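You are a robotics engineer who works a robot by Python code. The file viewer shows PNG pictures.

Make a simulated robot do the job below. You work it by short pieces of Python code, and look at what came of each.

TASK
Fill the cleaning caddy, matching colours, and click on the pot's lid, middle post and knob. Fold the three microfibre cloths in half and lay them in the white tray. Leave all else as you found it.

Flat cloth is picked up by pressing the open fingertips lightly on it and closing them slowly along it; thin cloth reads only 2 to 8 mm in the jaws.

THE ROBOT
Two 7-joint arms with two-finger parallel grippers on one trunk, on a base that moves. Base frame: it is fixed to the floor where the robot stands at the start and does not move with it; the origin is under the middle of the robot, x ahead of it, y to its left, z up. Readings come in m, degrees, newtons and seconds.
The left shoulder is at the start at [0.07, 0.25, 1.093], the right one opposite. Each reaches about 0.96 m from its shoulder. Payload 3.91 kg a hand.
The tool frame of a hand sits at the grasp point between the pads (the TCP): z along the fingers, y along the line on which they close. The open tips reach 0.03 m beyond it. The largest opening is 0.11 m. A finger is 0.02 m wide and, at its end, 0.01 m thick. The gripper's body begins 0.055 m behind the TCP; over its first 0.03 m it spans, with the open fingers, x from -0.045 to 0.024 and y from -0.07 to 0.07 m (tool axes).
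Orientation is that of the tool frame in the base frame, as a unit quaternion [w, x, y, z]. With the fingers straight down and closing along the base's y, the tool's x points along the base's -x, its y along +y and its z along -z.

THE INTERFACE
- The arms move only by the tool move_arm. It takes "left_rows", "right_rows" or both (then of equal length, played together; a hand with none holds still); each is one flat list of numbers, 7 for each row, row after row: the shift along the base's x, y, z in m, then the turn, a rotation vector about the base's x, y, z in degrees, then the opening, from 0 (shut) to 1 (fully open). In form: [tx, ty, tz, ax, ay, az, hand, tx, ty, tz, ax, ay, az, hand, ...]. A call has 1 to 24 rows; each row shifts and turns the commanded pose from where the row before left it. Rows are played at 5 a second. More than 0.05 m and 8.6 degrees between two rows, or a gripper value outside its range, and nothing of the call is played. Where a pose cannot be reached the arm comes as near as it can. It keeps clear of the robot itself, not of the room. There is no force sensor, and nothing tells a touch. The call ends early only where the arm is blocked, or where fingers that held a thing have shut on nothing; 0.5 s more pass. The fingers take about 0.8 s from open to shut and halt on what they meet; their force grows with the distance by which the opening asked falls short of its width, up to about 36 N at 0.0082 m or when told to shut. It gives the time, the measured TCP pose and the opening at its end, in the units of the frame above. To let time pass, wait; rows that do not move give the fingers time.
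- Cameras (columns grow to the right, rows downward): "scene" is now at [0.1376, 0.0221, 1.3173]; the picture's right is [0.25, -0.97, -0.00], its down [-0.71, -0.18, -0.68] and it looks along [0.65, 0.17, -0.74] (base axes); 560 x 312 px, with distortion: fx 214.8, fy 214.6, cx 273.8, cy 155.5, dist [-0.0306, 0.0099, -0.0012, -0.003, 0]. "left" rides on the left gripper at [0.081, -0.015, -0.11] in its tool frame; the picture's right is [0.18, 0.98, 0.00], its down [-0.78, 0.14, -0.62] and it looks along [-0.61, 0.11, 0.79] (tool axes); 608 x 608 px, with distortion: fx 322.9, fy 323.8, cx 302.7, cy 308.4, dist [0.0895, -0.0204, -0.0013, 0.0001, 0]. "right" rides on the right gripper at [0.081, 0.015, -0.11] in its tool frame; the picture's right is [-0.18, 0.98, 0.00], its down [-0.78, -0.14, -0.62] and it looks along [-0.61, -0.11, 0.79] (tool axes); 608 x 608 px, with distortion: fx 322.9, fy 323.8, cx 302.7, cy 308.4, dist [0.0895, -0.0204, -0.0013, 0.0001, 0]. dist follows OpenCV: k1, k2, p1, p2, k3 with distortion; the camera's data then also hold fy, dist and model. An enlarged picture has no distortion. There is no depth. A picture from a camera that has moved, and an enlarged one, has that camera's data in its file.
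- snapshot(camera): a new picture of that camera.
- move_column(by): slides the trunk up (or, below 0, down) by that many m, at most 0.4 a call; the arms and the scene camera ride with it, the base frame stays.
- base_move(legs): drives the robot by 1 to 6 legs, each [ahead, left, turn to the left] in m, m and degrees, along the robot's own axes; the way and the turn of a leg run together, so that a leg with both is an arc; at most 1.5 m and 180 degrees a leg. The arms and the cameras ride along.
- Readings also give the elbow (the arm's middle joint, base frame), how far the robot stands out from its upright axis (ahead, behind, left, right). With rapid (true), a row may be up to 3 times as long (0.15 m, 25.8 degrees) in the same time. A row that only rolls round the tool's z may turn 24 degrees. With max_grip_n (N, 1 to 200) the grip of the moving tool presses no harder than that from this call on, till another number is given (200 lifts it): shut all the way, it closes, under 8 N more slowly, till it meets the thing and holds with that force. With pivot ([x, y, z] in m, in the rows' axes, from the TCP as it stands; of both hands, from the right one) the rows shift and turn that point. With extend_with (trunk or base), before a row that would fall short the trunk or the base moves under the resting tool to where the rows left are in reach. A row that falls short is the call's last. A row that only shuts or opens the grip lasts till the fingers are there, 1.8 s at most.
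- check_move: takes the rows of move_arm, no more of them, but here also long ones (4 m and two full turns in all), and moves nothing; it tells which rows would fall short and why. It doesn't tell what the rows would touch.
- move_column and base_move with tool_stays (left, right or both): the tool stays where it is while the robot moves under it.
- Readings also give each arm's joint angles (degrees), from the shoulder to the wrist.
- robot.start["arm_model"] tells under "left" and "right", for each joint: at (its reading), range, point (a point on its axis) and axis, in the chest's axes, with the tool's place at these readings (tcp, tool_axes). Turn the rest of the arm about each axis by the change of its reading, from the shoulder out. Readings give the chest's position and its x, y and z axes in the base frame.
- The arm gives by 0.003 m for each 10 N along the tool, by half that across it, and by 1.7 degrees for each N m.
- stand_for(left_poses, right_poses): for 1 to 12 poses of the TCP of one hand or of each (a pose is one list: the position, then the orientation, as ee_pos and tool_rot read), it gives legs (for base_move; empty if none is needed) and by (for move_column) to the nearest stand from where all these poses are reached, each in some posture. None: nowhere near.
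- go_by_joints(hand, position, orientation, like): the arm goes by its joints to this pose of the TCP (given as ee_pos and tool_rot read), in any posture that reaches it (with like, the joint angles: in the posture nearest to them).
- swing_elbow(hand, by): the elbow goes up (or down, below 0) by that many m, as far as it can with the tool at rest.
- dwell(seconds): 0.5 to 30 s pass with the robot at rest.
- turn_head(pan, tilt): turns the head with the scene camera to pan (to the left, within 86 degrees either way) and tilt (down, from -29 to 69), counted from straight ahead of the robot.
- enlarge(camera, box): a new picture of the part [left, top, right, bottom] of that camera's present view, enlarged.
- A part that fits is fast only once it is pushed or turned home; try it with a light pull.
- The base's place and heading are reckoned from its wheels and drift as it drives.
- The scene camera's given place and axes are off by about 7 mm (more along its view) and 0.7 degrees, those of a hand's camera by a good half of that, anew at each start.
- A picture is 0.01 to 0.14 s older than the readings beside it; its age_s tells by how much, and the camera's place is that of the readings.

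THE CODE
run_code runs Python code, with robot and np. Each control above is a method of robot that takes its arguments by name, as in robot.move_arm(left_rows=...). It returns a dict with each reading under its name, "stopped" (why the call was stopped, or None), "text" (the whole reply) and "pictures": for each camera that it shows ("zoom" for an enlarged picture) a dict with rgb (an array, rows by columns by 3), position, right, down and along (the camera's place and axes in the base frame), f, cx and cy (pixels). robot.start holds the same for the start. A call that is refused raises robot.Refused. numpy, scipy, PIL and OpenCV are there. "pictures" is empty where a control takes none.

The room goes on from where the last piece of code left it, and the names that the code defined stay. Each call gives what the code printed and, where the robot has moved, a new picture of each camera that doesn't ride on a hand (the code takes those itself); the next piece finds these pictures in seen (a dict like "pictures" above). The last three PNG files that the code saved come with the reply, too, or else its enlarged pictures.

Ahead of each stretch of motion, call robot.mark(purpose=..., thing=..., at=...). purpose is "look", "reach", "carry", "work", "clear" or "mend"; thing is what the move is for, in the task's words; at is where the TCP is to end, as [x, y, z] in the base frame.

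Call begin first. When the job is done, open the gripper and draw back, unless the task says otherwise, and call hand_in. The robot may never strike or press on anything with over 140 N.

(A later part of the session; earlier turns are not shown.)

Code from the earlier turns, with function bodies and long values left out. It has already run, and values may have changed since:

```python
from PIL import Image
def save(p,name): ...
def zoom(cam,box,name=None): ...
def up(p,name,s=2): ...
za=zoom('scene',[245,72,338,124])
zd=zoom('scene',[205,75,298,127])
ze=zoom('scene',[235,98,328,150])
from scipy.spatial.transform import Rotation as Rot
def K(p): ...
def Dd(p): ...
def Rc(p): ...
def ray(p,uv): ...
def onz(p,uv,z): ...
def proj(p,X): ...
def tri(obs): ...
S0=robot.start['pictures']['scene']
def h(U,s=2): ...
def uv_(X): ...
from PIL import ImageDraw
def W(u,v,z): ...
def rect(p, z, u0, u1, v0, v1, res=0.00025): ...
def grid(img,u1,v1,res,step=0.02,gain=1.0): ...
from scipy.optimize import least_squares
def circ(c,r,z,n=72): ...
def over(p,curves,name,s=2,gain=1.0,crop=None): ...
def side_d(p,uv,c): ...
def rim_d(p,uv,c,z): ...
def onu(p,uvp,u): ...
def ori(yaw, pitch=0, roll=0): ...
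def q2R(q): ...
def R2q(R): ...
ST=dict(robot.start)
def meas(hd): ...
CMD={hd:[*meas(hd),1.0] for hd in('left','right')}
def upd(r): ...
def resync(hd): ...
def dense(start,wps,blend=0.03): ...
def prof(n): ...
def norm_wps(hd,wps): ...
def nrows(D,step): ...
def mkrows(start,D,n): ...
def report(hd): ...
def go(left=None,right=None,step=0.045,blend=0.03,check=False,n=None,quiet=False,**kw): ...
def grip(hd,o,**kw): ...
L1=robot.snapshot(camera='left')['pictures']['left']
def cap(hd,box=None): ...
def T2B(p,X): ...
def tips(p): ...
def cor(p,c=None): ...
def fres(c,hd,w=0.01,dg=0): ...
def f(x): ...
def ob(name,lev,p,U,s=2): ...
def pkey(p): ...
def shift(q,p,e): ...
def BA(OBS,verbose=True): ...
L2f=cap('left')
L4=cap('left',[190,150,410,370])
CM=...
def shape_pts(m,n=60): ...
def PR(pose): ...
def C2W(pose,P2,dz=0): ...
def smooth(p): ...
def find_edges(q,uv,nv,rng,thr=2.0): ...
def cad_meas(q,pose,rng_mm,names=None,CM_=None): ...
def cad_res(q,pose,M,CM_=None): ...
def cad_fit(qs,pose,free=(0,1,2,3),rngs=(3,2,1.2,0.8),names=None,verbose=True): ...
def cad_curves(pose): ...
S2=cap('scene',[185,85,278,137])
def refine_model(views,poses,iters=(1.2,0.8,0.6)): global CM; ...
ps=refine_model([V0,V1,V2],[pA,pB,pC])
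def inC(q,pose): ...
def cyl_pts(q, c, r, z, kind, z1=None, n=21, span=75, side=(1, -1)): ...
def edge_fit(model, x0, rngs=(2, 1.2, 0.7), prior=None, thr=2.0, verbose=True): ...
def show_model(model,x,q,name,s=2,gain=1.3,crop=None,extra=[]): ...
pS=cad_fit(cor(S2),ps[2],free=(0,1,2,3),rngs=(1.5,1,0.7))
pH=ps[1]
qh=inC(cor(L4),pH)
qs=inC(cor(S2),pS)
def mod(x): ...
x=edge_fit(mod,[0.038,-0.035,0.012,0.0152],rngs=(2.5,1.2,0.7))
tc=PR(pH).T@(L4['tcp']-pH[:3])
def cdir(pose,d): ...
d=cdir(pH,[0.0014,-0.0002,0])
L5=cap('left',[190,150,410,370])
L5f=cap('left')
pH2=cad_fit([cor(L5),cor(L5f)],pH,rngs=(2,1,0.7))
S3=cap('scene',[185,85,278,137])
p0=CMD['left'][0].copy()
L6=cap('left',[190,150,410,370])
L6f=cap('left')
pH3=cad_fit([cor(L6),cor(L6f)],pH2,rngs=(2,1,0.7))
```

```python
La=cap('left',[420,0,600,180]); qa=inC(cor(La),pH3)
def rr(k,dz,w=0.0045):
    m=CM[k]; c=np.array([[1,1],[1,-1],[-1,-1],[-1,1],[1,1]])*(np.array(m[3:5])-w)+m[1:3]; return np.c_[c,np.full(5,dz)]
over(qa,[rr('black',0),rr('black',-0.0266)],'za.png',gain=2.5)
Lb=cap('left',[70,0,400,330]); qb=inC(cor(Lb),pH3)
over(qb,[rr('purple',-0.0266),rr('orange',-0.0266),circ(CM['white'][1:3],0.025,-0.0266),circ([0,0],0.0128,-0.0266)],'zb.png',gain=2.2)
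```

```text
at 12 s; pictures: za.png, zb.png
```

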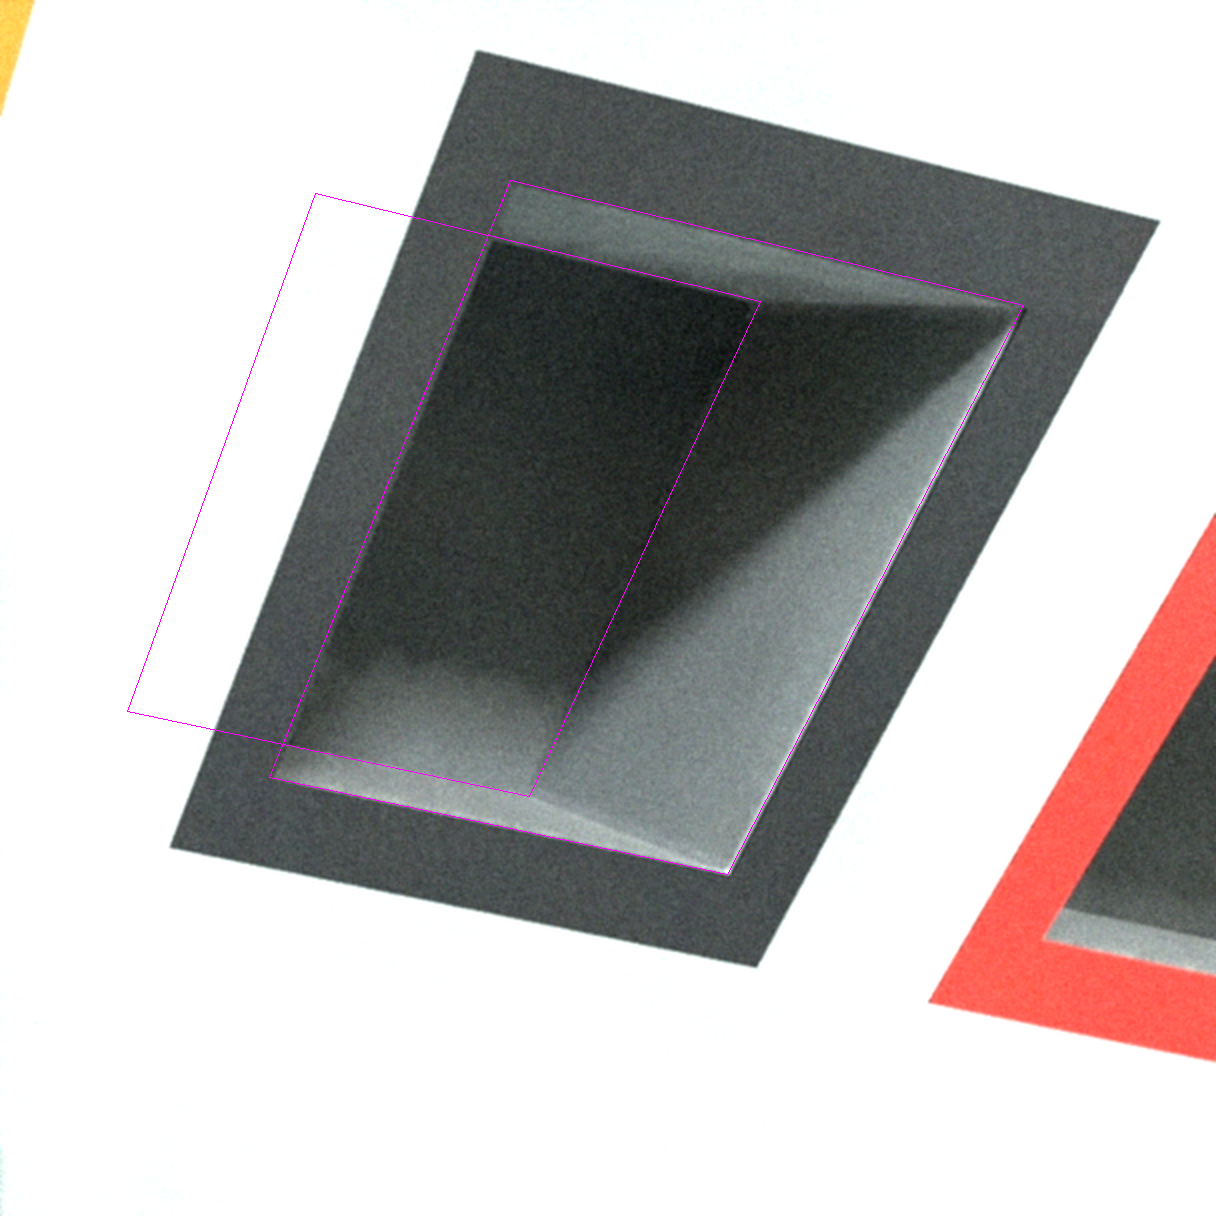

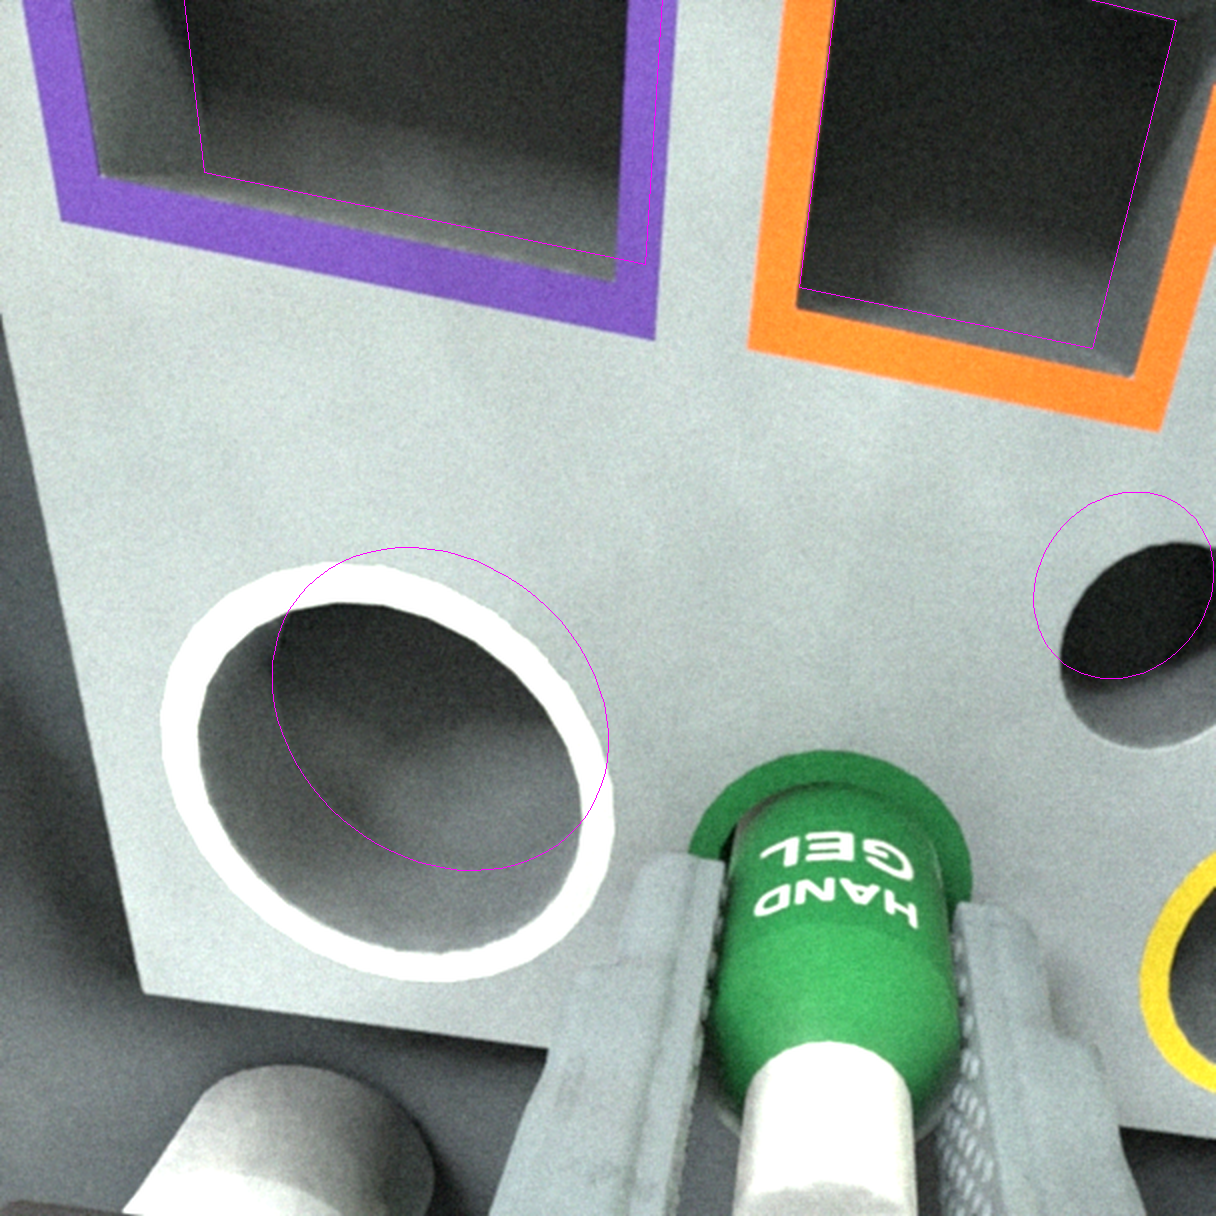

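```python
p0=CMD['left'][0].copy(); park=np.array([0.48,0.40,1.03])
robot.mark(purpose='clear',thing='green bottle',at=park.tolist())
go(left=[(p0+[0,0,0.004],None,0.45)],n=2,quiet=True)
go(left=[(p0+[0,0,0.085],None,0.5),(p0+[-0.06,0,0.15],ori(28),0.5),(park,ori(0),0.6)])
S4=cap('scene',[185,85,278,137]); over(S4,[],'zb.png',gain=1.3)
robot.mark(purpose='look',thing='room for the drive to the table',at=park.tolist())
r=upd(robot.turn_head(pan=80,tilt=32)); SL=r['pictures']['scene']; up(SL,'za.png',2); print(ST['left_elbow'],ST['stands out'])
```

```text
left at [0.4791 0.3996 1.0312] uv [0.6237 0.0156] err mm [-0.9 -0.4  1.2] deg [0.23 0.   0.11] gap 0.0649 t 15.5
Traceback (most recent call last):
  File "code24", line 8, in <module>
    r=upd(robot.turn_head(pan=80,tilt=32)); SL=r['pictures']['scene']; up(SL,'za.png',2); print(ST['left_elbow'],ST['stands out'])
                                               ~~~~~~~~~~~~~^^^^^^^^^
KeyError: 'scene'
at 17 s; pictures: scene, zb.png
```

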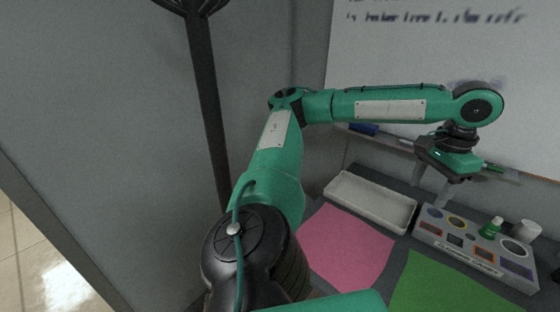

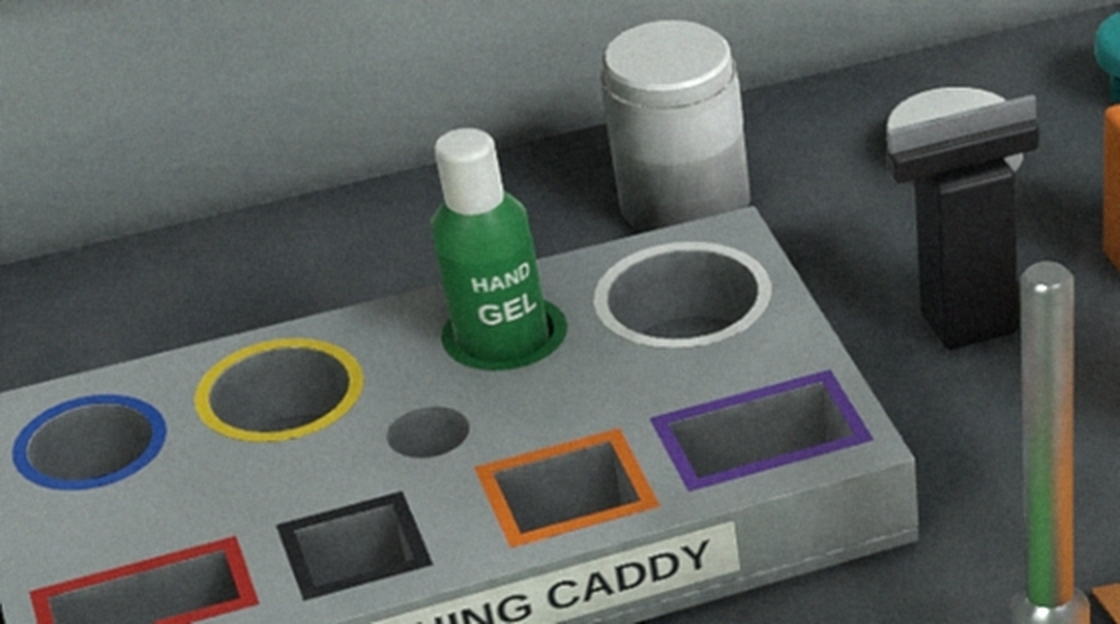

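```python
SL=cap('scene'); up(SL,'za.png',3); print(ST['left_elbow'],ST['stands out'],SL['position'])
L7=cap('left'); over(L7,[],'zb.png',gain=1.3)
over(L1,[],'zc.png',gain=2.0,crop=(600,0,1216,500))
for U in [(197,30),(207,100),(217,160),(225,205)]:
    d=ray(cor(SL),U); print(U,d,np.degrees(np.arctan2(d[1],d[0])))
X,e=tri([(cor(L1),h((1025,200))),(cor(L2f),h((1060,205)))]); print(X,uv_(X),e)
X,e=tri([(cor(L1),h((1025,200))),(cor(S0),h((558,838),3))]); print(X,uv_(X),e)
```

```text
[0.1971, 0.6269, 1.1392] [0.65, 0.29, 0.7, 0.52] [0.0718 0.0962 1.3425]
(197, 30) [-0.1272  0.9912 -0.0376] 97.31128665058822
(207, 100) [-0.1285  0.9453 -0.2998] 97.74386504799436
(217, 160) [-0.1153  0.8335 -0.5403] 97.8736387945979
(225, 205) [-0.0979  0.7075 -0.6999] 97.8748259609426
[0.0067 0.6052 0.1548] [0.3812 0.4702 0.1548] [0.0009, 0.0009]
[0.2088 0.2969 0.7614] [0.3481 0.103  0.7614] [0.041, 0.041]
at 17 s; pictures: za.png, zb.png, zc.png
```

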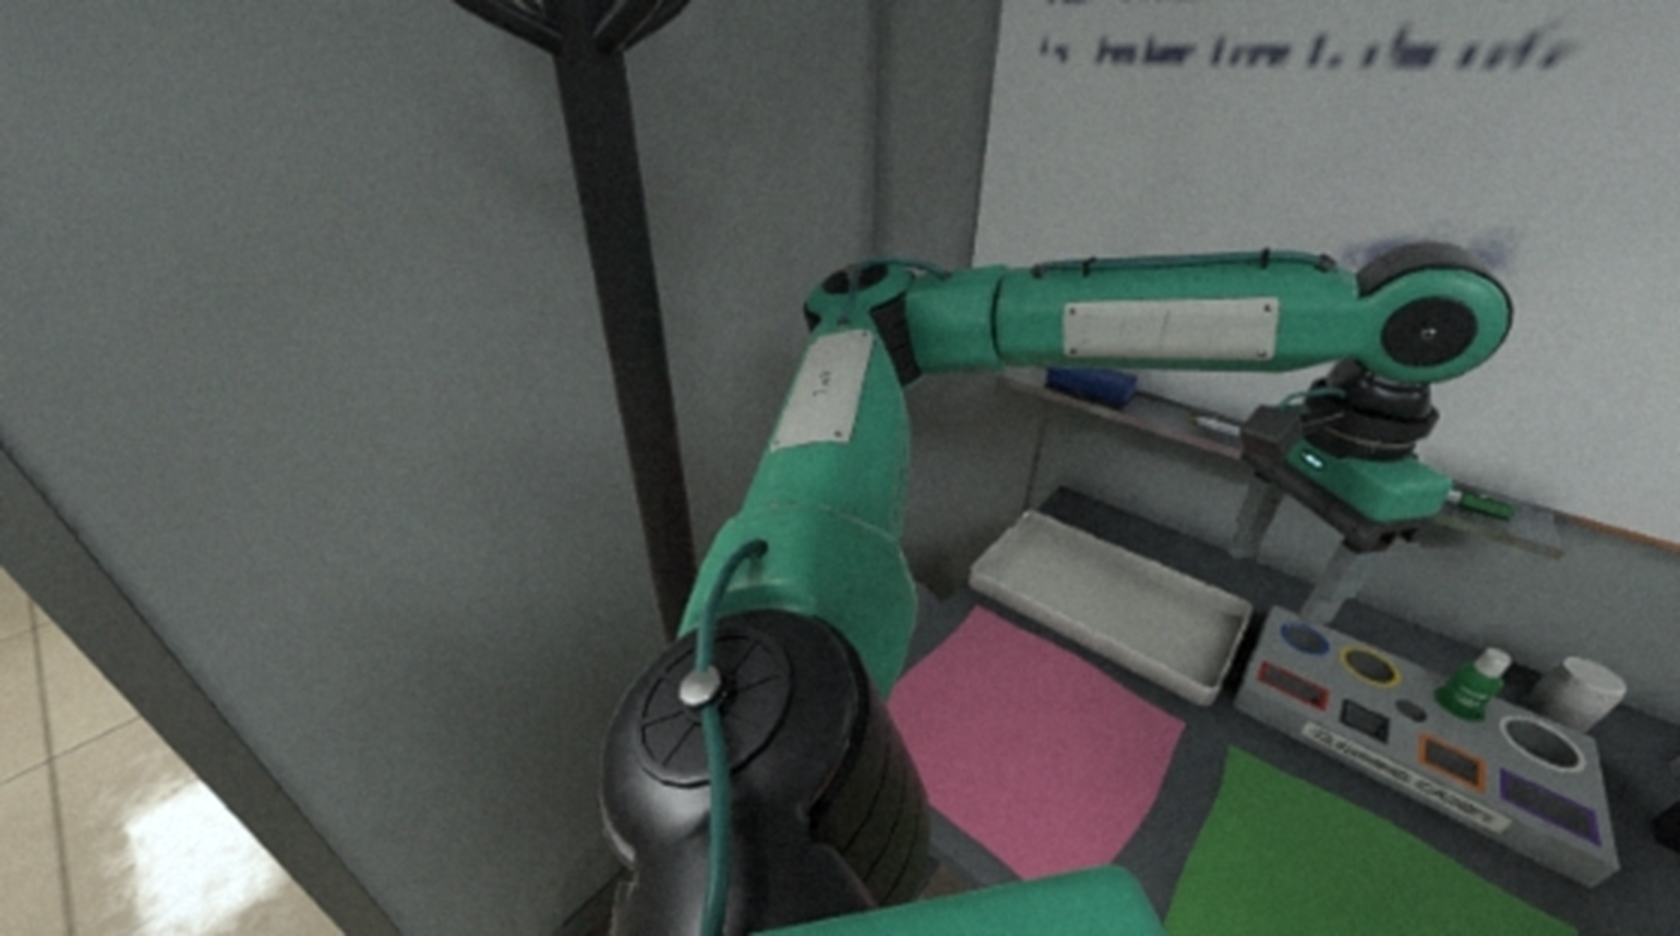

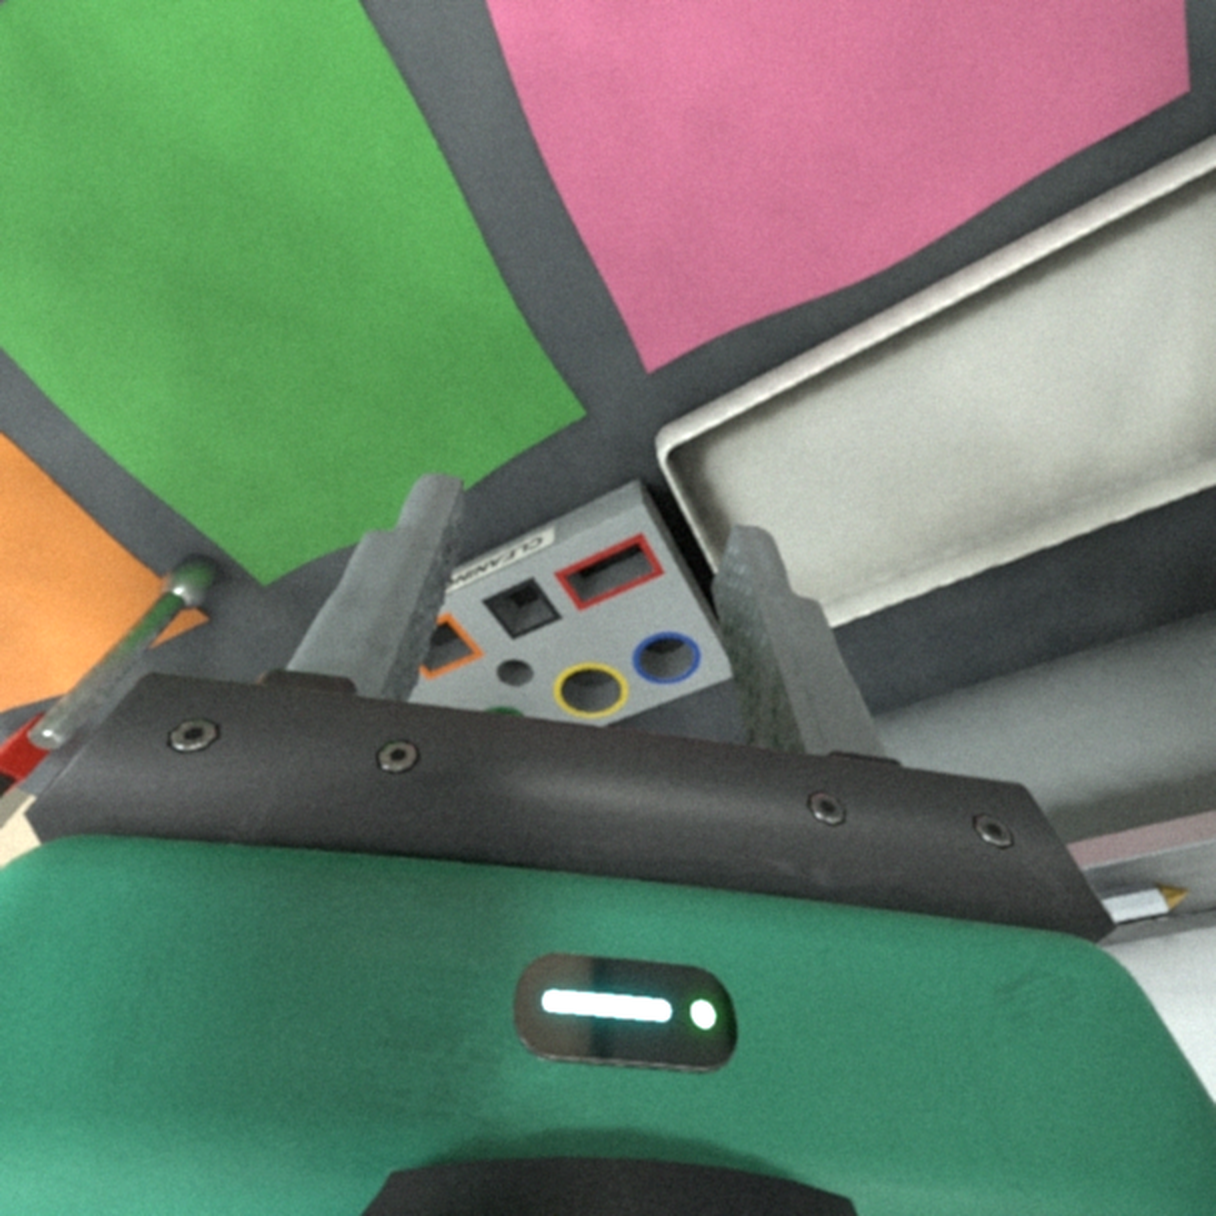

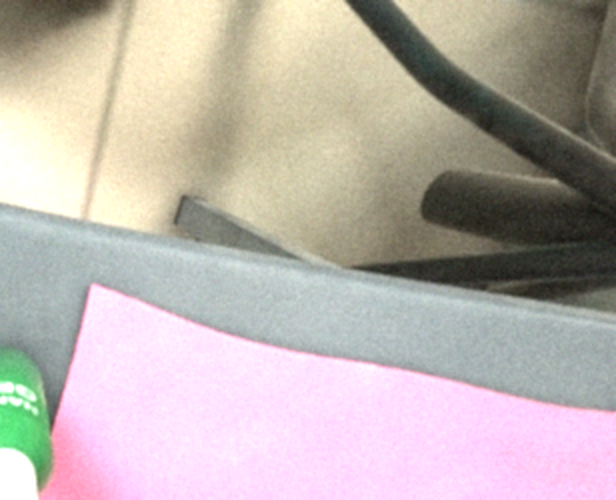

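```python
POLE=np.array([0.002,0.612])
park=np.array([0.63,0.385,1.04])
robot.mark(purpose='clear',thing='left arm, away from the coat stand',at=park.tolist())
go(left=[(park,ori(0),0.6)])
r=upd(robot.turn_head(pan=-3,tilt=50))
print(ST['left_elbow'],ST['stands out'],ST['robot x, y, heading'])
tgt=W(0.18,-0.235,0)[:2]; b0=np.array(ST['robot x, y, heading']); dth=np.radians(38.6-b0[2])
def R2(a): return np.array([[np.cos(a),-np.sin(a)],[np.sin(a),np.cos(a)]])
leg=R2(-dth/2-np.radians(b0[2]))@(tgt-b0[:2])/np.sinc(dth/2/np.pi); print(leg)
for t in np.linspace(0,1,6):
    a=dth*t; b=b0[:2]+R2(a/2)@leg*t*np.sinc(a/2/np.pi)
    e=b+R2(a)@np.array(ST['left_elbow'][:2]); hl=b+R2(a)@park[:2]
    print(round(t,1),'base',uv_(np.r_[b,0])[:2],'elbow-pole',np.linalg.norm(e-POLE).round(3),'left hand',uv_(np.r_[hl,0])[:2])
```

```text
left at [0.6296 0.3844 1.0413] uv [ 0.7322 -0.0898] err mm [-0.4 -0.6  1.3] deg [0.   0.23 0.23] gap 0.0649 t 18.7
[0.308, 0.563, 1.167] [0.68, 0.29, 0.64, 0.52] [0.0011, 0.0011, -0.2]
[ 0.2506 -0.1666]
0.0 base [0.0015 0.0002] elbow-pole 0.311 left hand [ 0.7344 -0.0894]
0.2 base [ 0.0239 -0.0556] elbow-pole 0.284 left hand [ 0.7622 -0.0455]
0.4 base [ 0.0537 -0.1079] elbow-pole 0.256 left hand [0.7838 0.0019]
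0.6 base [ 0.0902 -0.1557] elbow-pole 0.229 left hand [0.7988 0.0516]
0.8 base [ 0.1328 -0.1981] elbow-pole 0.203 left hand [0.807 0.103]
1.0 base [ 0.1808 -0.2344] elbow-pole 0.18 left hand [0.8081 0.155 ]
at 21 s; pictures: scene
```

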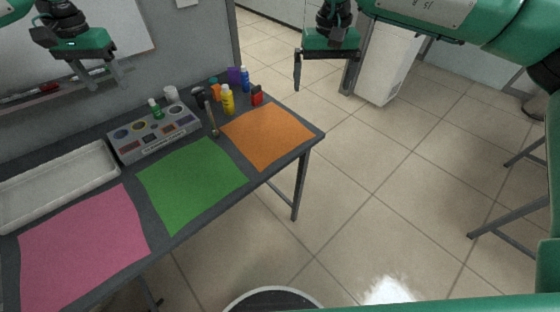

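```python
robot.mark(purpose='reach',thing='white pot and the other caddy things',at=W(0.78,-0.375,1.03).tolist())
r=upd(robot.base_move(legs=[[float(leg[0]),float(leg[1]),float(np.degrees(dth))]])); print(r['text'])
resync('left');resync('right')
print(uv_(np.r_[ST['robot x, y, heading'][:2],0]))
```

```text
time: 23.2
left_ee_pos: [0.5297, 0.6246, 1.041]
left_tool_rot: [-0.002, -0.339, 0.941, 0.0]
left_finger_gap: 0.0649
left_joint angles: [107.9, 54.3, -95.2, 86.6, 99.7, -99.9, 32.8]
left_elbow: [0.1671, 0.5581, 1.1669]
right_ee_pos: [0.8373, 0.2009, 1.0319]
right_tool_rot: [-0.005, -0.336, 0.942, -0.002]
right_finger_gap: 0.1102
right_joint angles: [104.8, 33.4, -90.9, 94.5, -76.8, 96.3, -118.1]
right_elbow: [0.8859, -0.1671, 1.1802]
trunk travel left (down, up): [-0.527, 0.413]
robot x, y, heading: [0.2847, -0.0714, 39.3]
stands out: [0.69, 0.29, 0.64, 0.52]
chest position: [0.2903, -0.0687, 1.092]
chest axes: [[0.7729, 0.6345, -0.0048], [-0.6345, 0.7729, -0.0006], [0.0033, 0.0035, 1.0]]
head pan, tilt: [-3.0, 49.9]
[ 0.1788 -0.2328  0.    ]
at 23 s; pictures: scene
```

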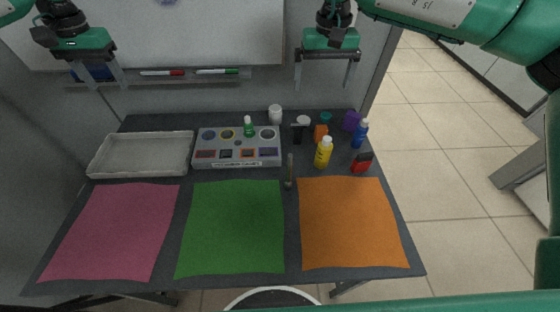

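```python
S5=cap('scene',[188,112,292,170]); S5b=cap('scene',[262,100,378,165]); S5c=cap('scene',[280,135,384,193])
R1=cap('right'); R1z=cap('right',[130,110,450,430])
pS5=cad_fit(cor(S5),np.r_[W(0.793,-0.14,0.805),np.radians(38.6),0,0],rngs=(8,5,3,2,1,0.7),names=['out','mid']+['blue','yellow','white','red','black','orange','purple'])
over(cor(S5),cad_curves(pS5),'za.png',gain=1.4); over(S5b,[],'zb.png',gain=1.5); over(R1z,[],'zc.png',gain=1.3)
```

```text
caddy [ 0.7969 -0.1329  0.8016] yaw 39.12 tilt [0. 0.] n 591 med 0.14
at 23 s; pictures: za.png, zb.png, zc.png
```

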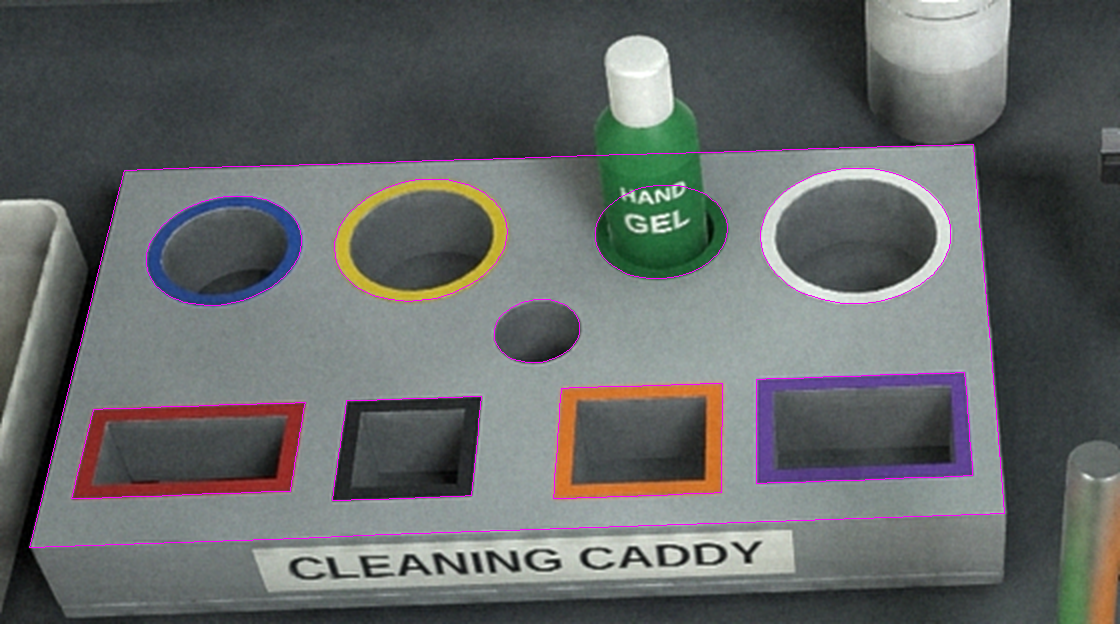

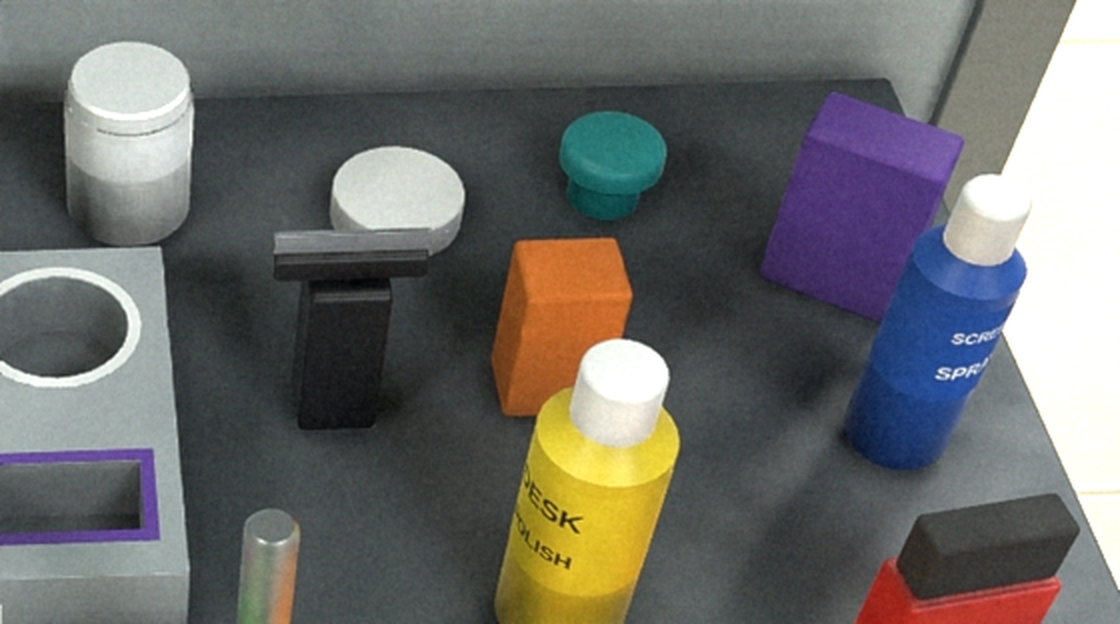

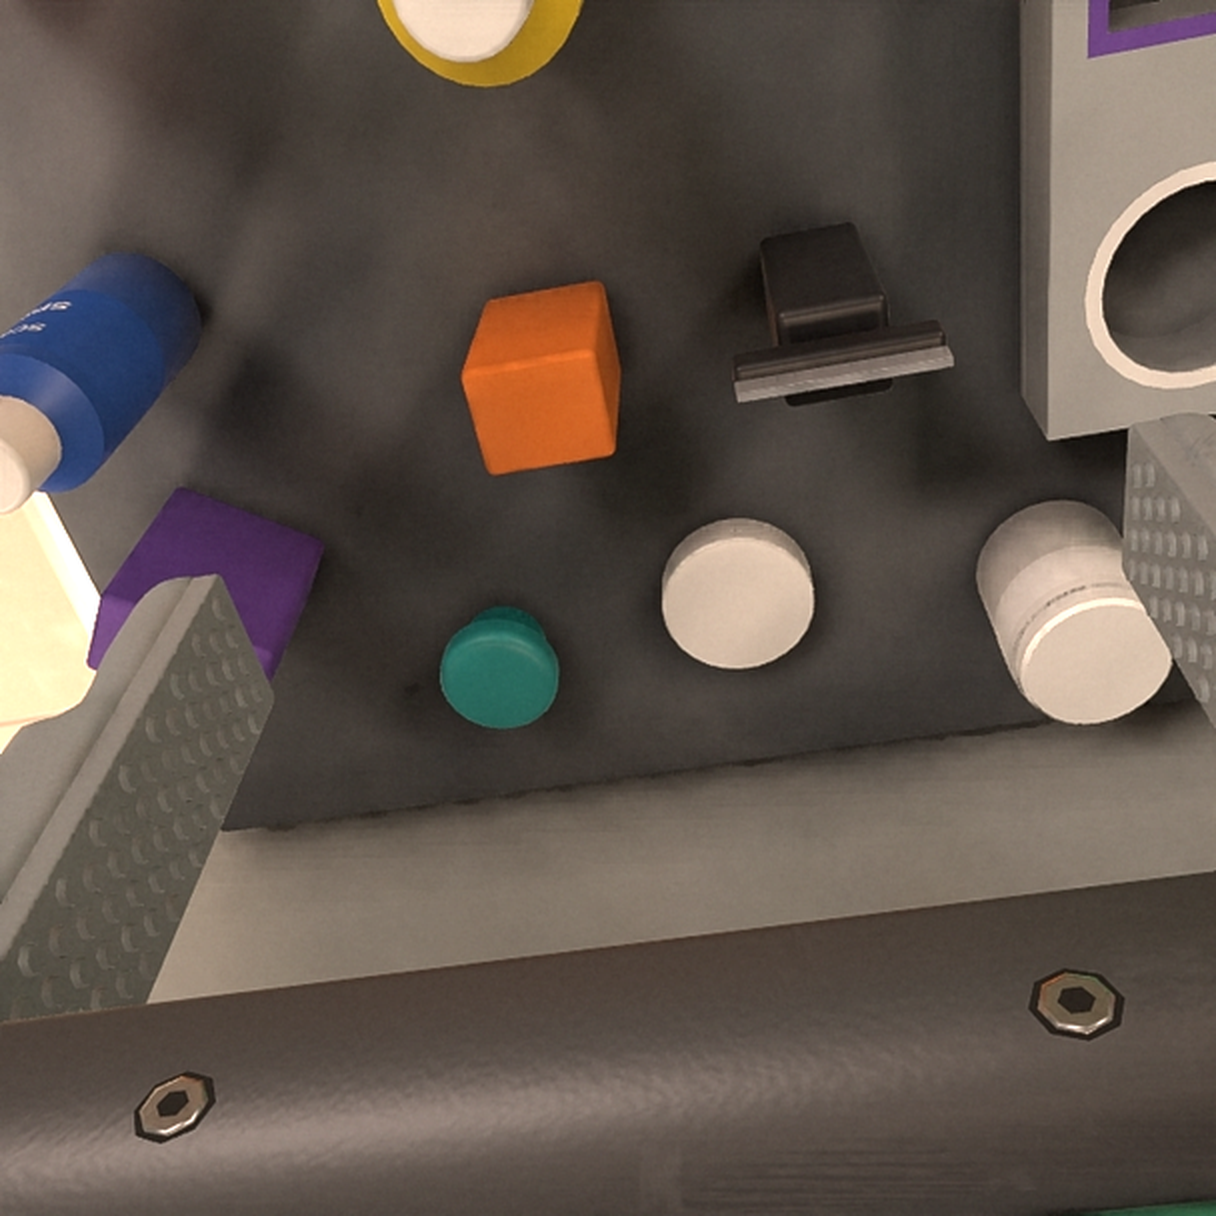

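```python
R1c=cap('right',[370,0,608,238]); R1d=cap('right',[90,0,410,200])
over(R1,[],'za.png',gain=1.2); over(S5c,[],'zb.png',gain=1.5)
pR1=cad_fit([cor(R1c),cor(R1z),cor(R1)],np.r_[W(0.795,-0.133,0.805),np.radians(39.1),0,0],rngs=(8,5,3,2,1,0.7))
pR1=cad_fit([cor(R1c),cor(R1z),cor(R1)],pR1,free=range(6),rngs=(1.5,1,0.7))
pS5=cad_fit(cor(S5),pS5,free=range(6),rngs=(1,0.7))
over(cor(R1c),cad_curves(pR1),'zc.png',gain=1.2)
```

```text
caddy [ 0.7926 -0.1308  0.7988] yaw 39.15 tilt [0. 0.] n 814 med 0.26
caddy [ 0.7927 -0.1306  0.7985] yaw 39.18 tilt [0.32 0.08] n 821 med 0.21
caddy [ 0.7966 -0.133   0.8019] yaw 39.06 tilt [-0.16  0.04] n 635 med 0.09
at 23 s; pictures: za.png, zb.png, zc.png
```

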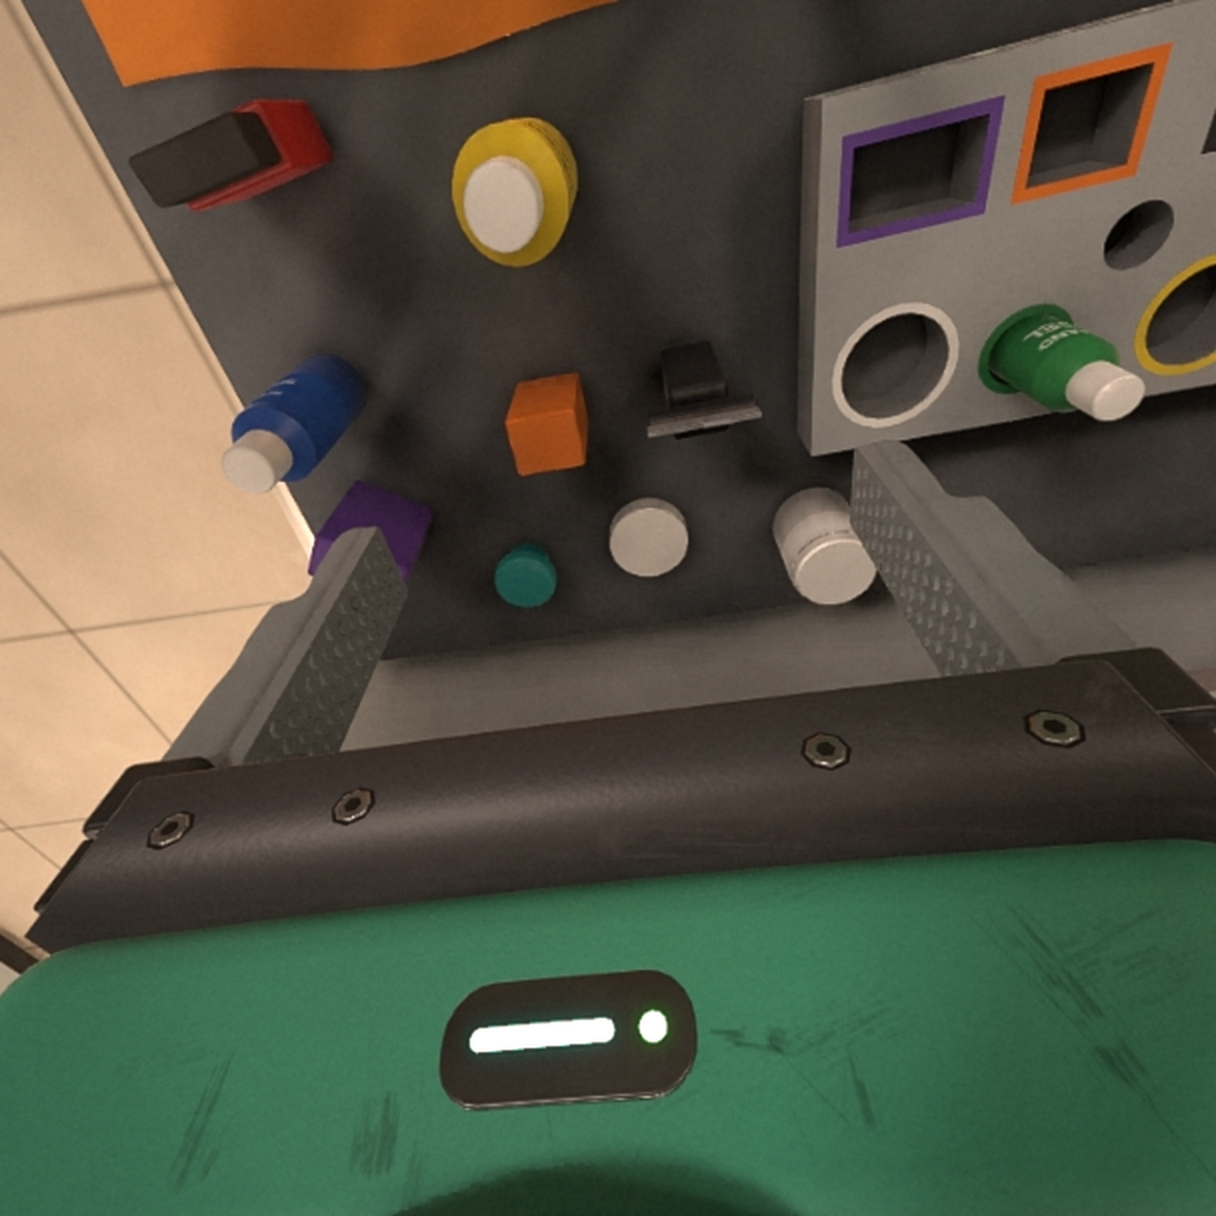

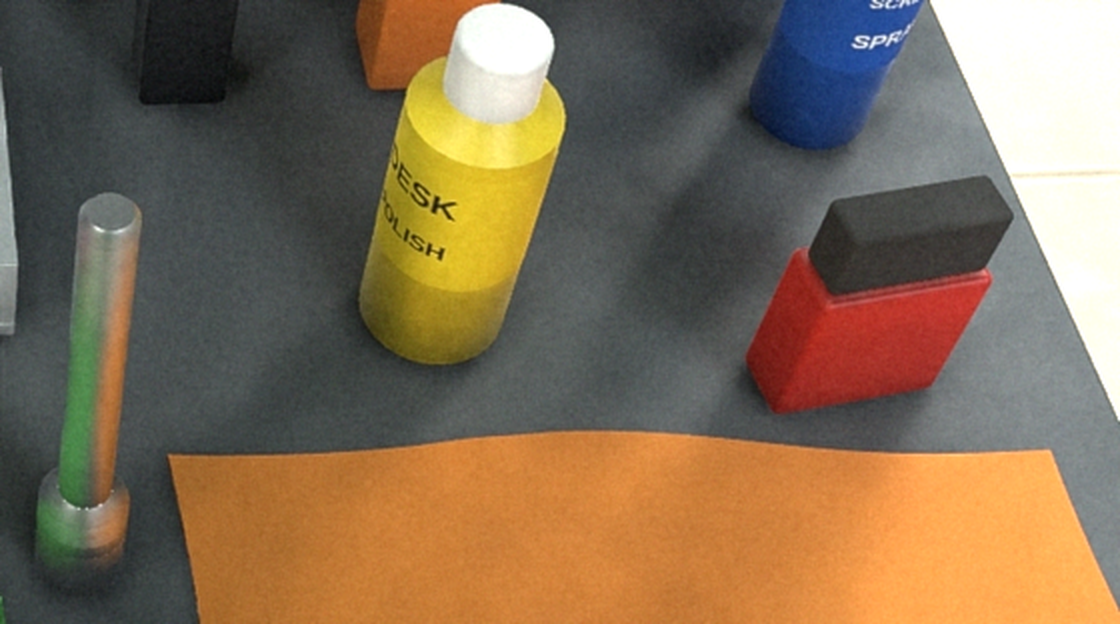

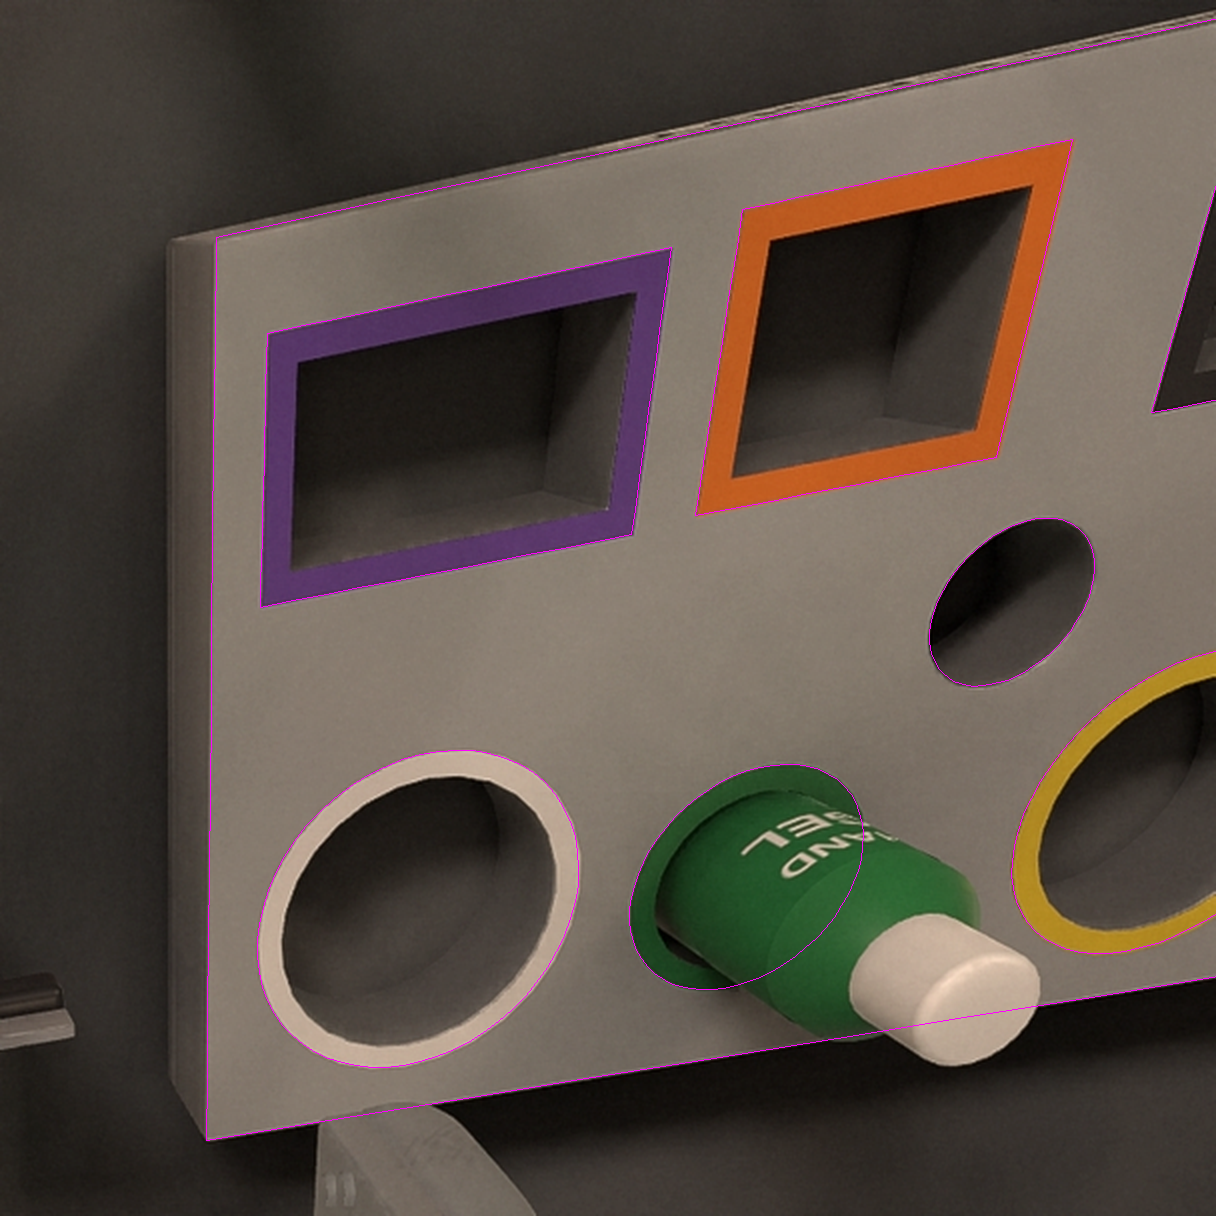

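```python
th=np.radians(39.15); nU=np.array([np.cos(th),np.sin(th)]); nV=np.array([-np.sin(th),np.cos(th)]); YAW=39.15
qb=inC(cor(S5b),pS5); qc=inC(cor(S5c),pS5); q5=inC(cor(S5),pS5); qz=inC(cor(R1z),pR1); qr=inC(cor(R1),pR1); qd=inC(cor(R1d),pR1); qrc=inC(cor(R1c),pR1)
qa0=inC(cor(za),ps[2]); qe0=inC(cor(ze),ps[2]); qd0=inC(cor(zd),ps[2])
def T(name,*obs):
    X,e=tri([(q,h(U)) for q,U in obs]); print(name,X,e); return X
T('caddy bottom FR',(q5,(1003,583)),(qrc,(172,240)))
T('pot top',(qb,(131,79)),(qz,(1096,660)),(qd0,(428,172)))
T('lid top',(qb,(398,192)),(qz,(738,598)))
T('knob top',(qb,(613,147)),(qz,(499,680)),(qa0,(427,190)))
T('or NR top',(qb,(632,293)),(qz,(462,374)));T('or NL top',(qb,(523,297)),(qz,(597,349)));T('or FL top',(qb,(515,240)),(qz,(616,454)));T('or FR top',(qb,(618,238)),(qz,(492,475)));T('or NL bot',(qb,(504,416)),(qz,(602,280)))
T('pu NL bot',(qb,(761,273)),(qz,(325,543)));T('pu NR top',(qb,(951,177)),(qz,(102,597)));T('pu FR top',(qb,(964,137)),(qz,(87,665)));T('pu NL top',(qb,(815,130)),(qa0,(611,120)));T('pu FL top',(qb,(835,92)),(qa0,(619,79)))
T('bl NL bot',(qb,(299,429)),(qz,(853,222)));T('bl NR bot',(qb,(376,427)),(qz,(761,239)));T('bl NL top',(qb,(310,293)),(qz,(886,297)));T('bl NR top',(qb,(392,291)),(qz,(777,318)))
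T('blade L',(qb,(276,232)),(qz,(953,364)));T('blade R',(qb,(428,229)),(qz,(738,401)))
T('yellow cap',(qb,(624,372)),(qr,(500,207)),(qa0,(555,288)));T('blue cap',(qb,(997,197)),(qr,(250,469)),(qa0,(808,100)))
T('red FL',(qc,(834,200)),(qr,(258,167)));T('red FR',(qc,(989,176)),(qr,(160,208)));T('red NR',(qc,(1013,214)),(qr,(130,160)));T('red NL',(qc,(857,241)),(qr,(230,112)))
T('red bot NL',(qc,(776,414)),(qr,(305,101)),(qa0,(836,588)));T('red bot FL',(qc,(747,362)),(qr,(333,160)),(qa0,(798,556)));T('red bot NR',(qc,(932,386)),(qa0,(945,540)))
T('post top',(qc,(109,212)),(qe0,(446,118)))
for U in [(300,98),(880,80)]: print('table far edge',onz(qb,h(U),-0.032))
for U in [(300,828),(1000,728)]: print('table far edge',onz(qz,h(U),-0.032))
S5d=cap('scene',[180,30,320,108]); over(S5d,[],'za.png',gain=1.3)
```

```text
caddy bottom FR [-0.0751 -0.1351 -0.0331] [0.0006, 0.0006]
pot top [ 0.1351 -0.1273  0.028 ] [0.0005, 0.0001, 0.0004]
lid top [ 0.1249 -0.2309 -0.0217] [0.0004, 0.0004]
knob top [ 0.1353 -0.315  -0.0102] [0.0009, 0.0004, 0.0006]
or NR top [ 0.0183 -0.2909  0.0248] [0.0, 0.0]
or NL top [ 0.0184 -0.2545  0.0243] [0.0006, 0.0006]
or FL top [ 0.0476 -0.2561  0.0235] [0.0001, 0.0001]
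or FR top [ 0.0479 -0.2916  0.0227] [0.0008, 0.0008]
or NL bot [ 0.0188 -0.2563 -0.0353] [0.0, 0.0]
pu NL bot [ 0.087  -0.3659 -0.0343] [0.0004, 0.0004]
pu NR top [ 0.06   -0.4081  0.0346] [0.0013, 0.0013]
pu FR top [ 0.0797 -0.4198  0.0363] [0.0002, 0.0002]
pu NL top [ 0.1032 -0.3762  0.0217] [0.0003, 0.0003]
pu FL top [ 0.1099 -0.3822  0.0336] [0.0003, 0.0003]
bl NL bot [ 0.0154 -0.182  -0.035 ] [0.0002, 0.0002]
bl NR bot [ 0.0151 -0.2091 -0.0347] [0.0004, 0.0004]
bl NL top [ 0.0157 -0.1816  0.0317] [0.0007, 0.0007]
bl NR top [ 0.016  -0.2087  0.0314] [0.0003, 0.0003]
blade L [ 0.0282 -0.1696  0.0485] [0.0002, 0.0002]
blade R [ 0.0294 -0.2209  0.0464] [0.0003, 0.0003]
yellow cap [-0.0708 -0.2593  0.081 ] [0.0002, 0.0004, 0.0002]
blue cap [ 0.0032 -0.3933  0.0762] [0.0004, 0.0001, 0.0003]
red FL [-0.0934 -0.3519  0.0385] [0.0002, 0.0002]
red FR [-0.0871 -0.3955  0.0386] [0.0002, 0.0002]
red NR [-0.1019 -0.3962  0.0404] [0.0002, 0.0002]
red NL [-0.1091 -0.3526  0.0405] [0.0001, 0.0001]
red bot NL [-0.1122 -0.352  -0.0347] [0.0001, 0.0001, 0.0003]
red bot FL [-0.0916 -0.3497 -0.0362] [0.001, 0.0003, 0.0008]
red bot NR [-0.1049 -0.3999 -0.0347] [0.0004, 0.0004]
post top [-0.1504 -0.1481  0.1134] [0.0003, 0.0003]
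table far edge [ 0.1965 -0.2004 -0.032 ]
table far edge [ 0.1971 -0.4429 -0.032 ]
table far edge [ 0.2048 -0.4165 -0.032 ]
table far edge [ 0.2027 -0.1438 -0.032 ]
at 23 s; pictures: za.png
```

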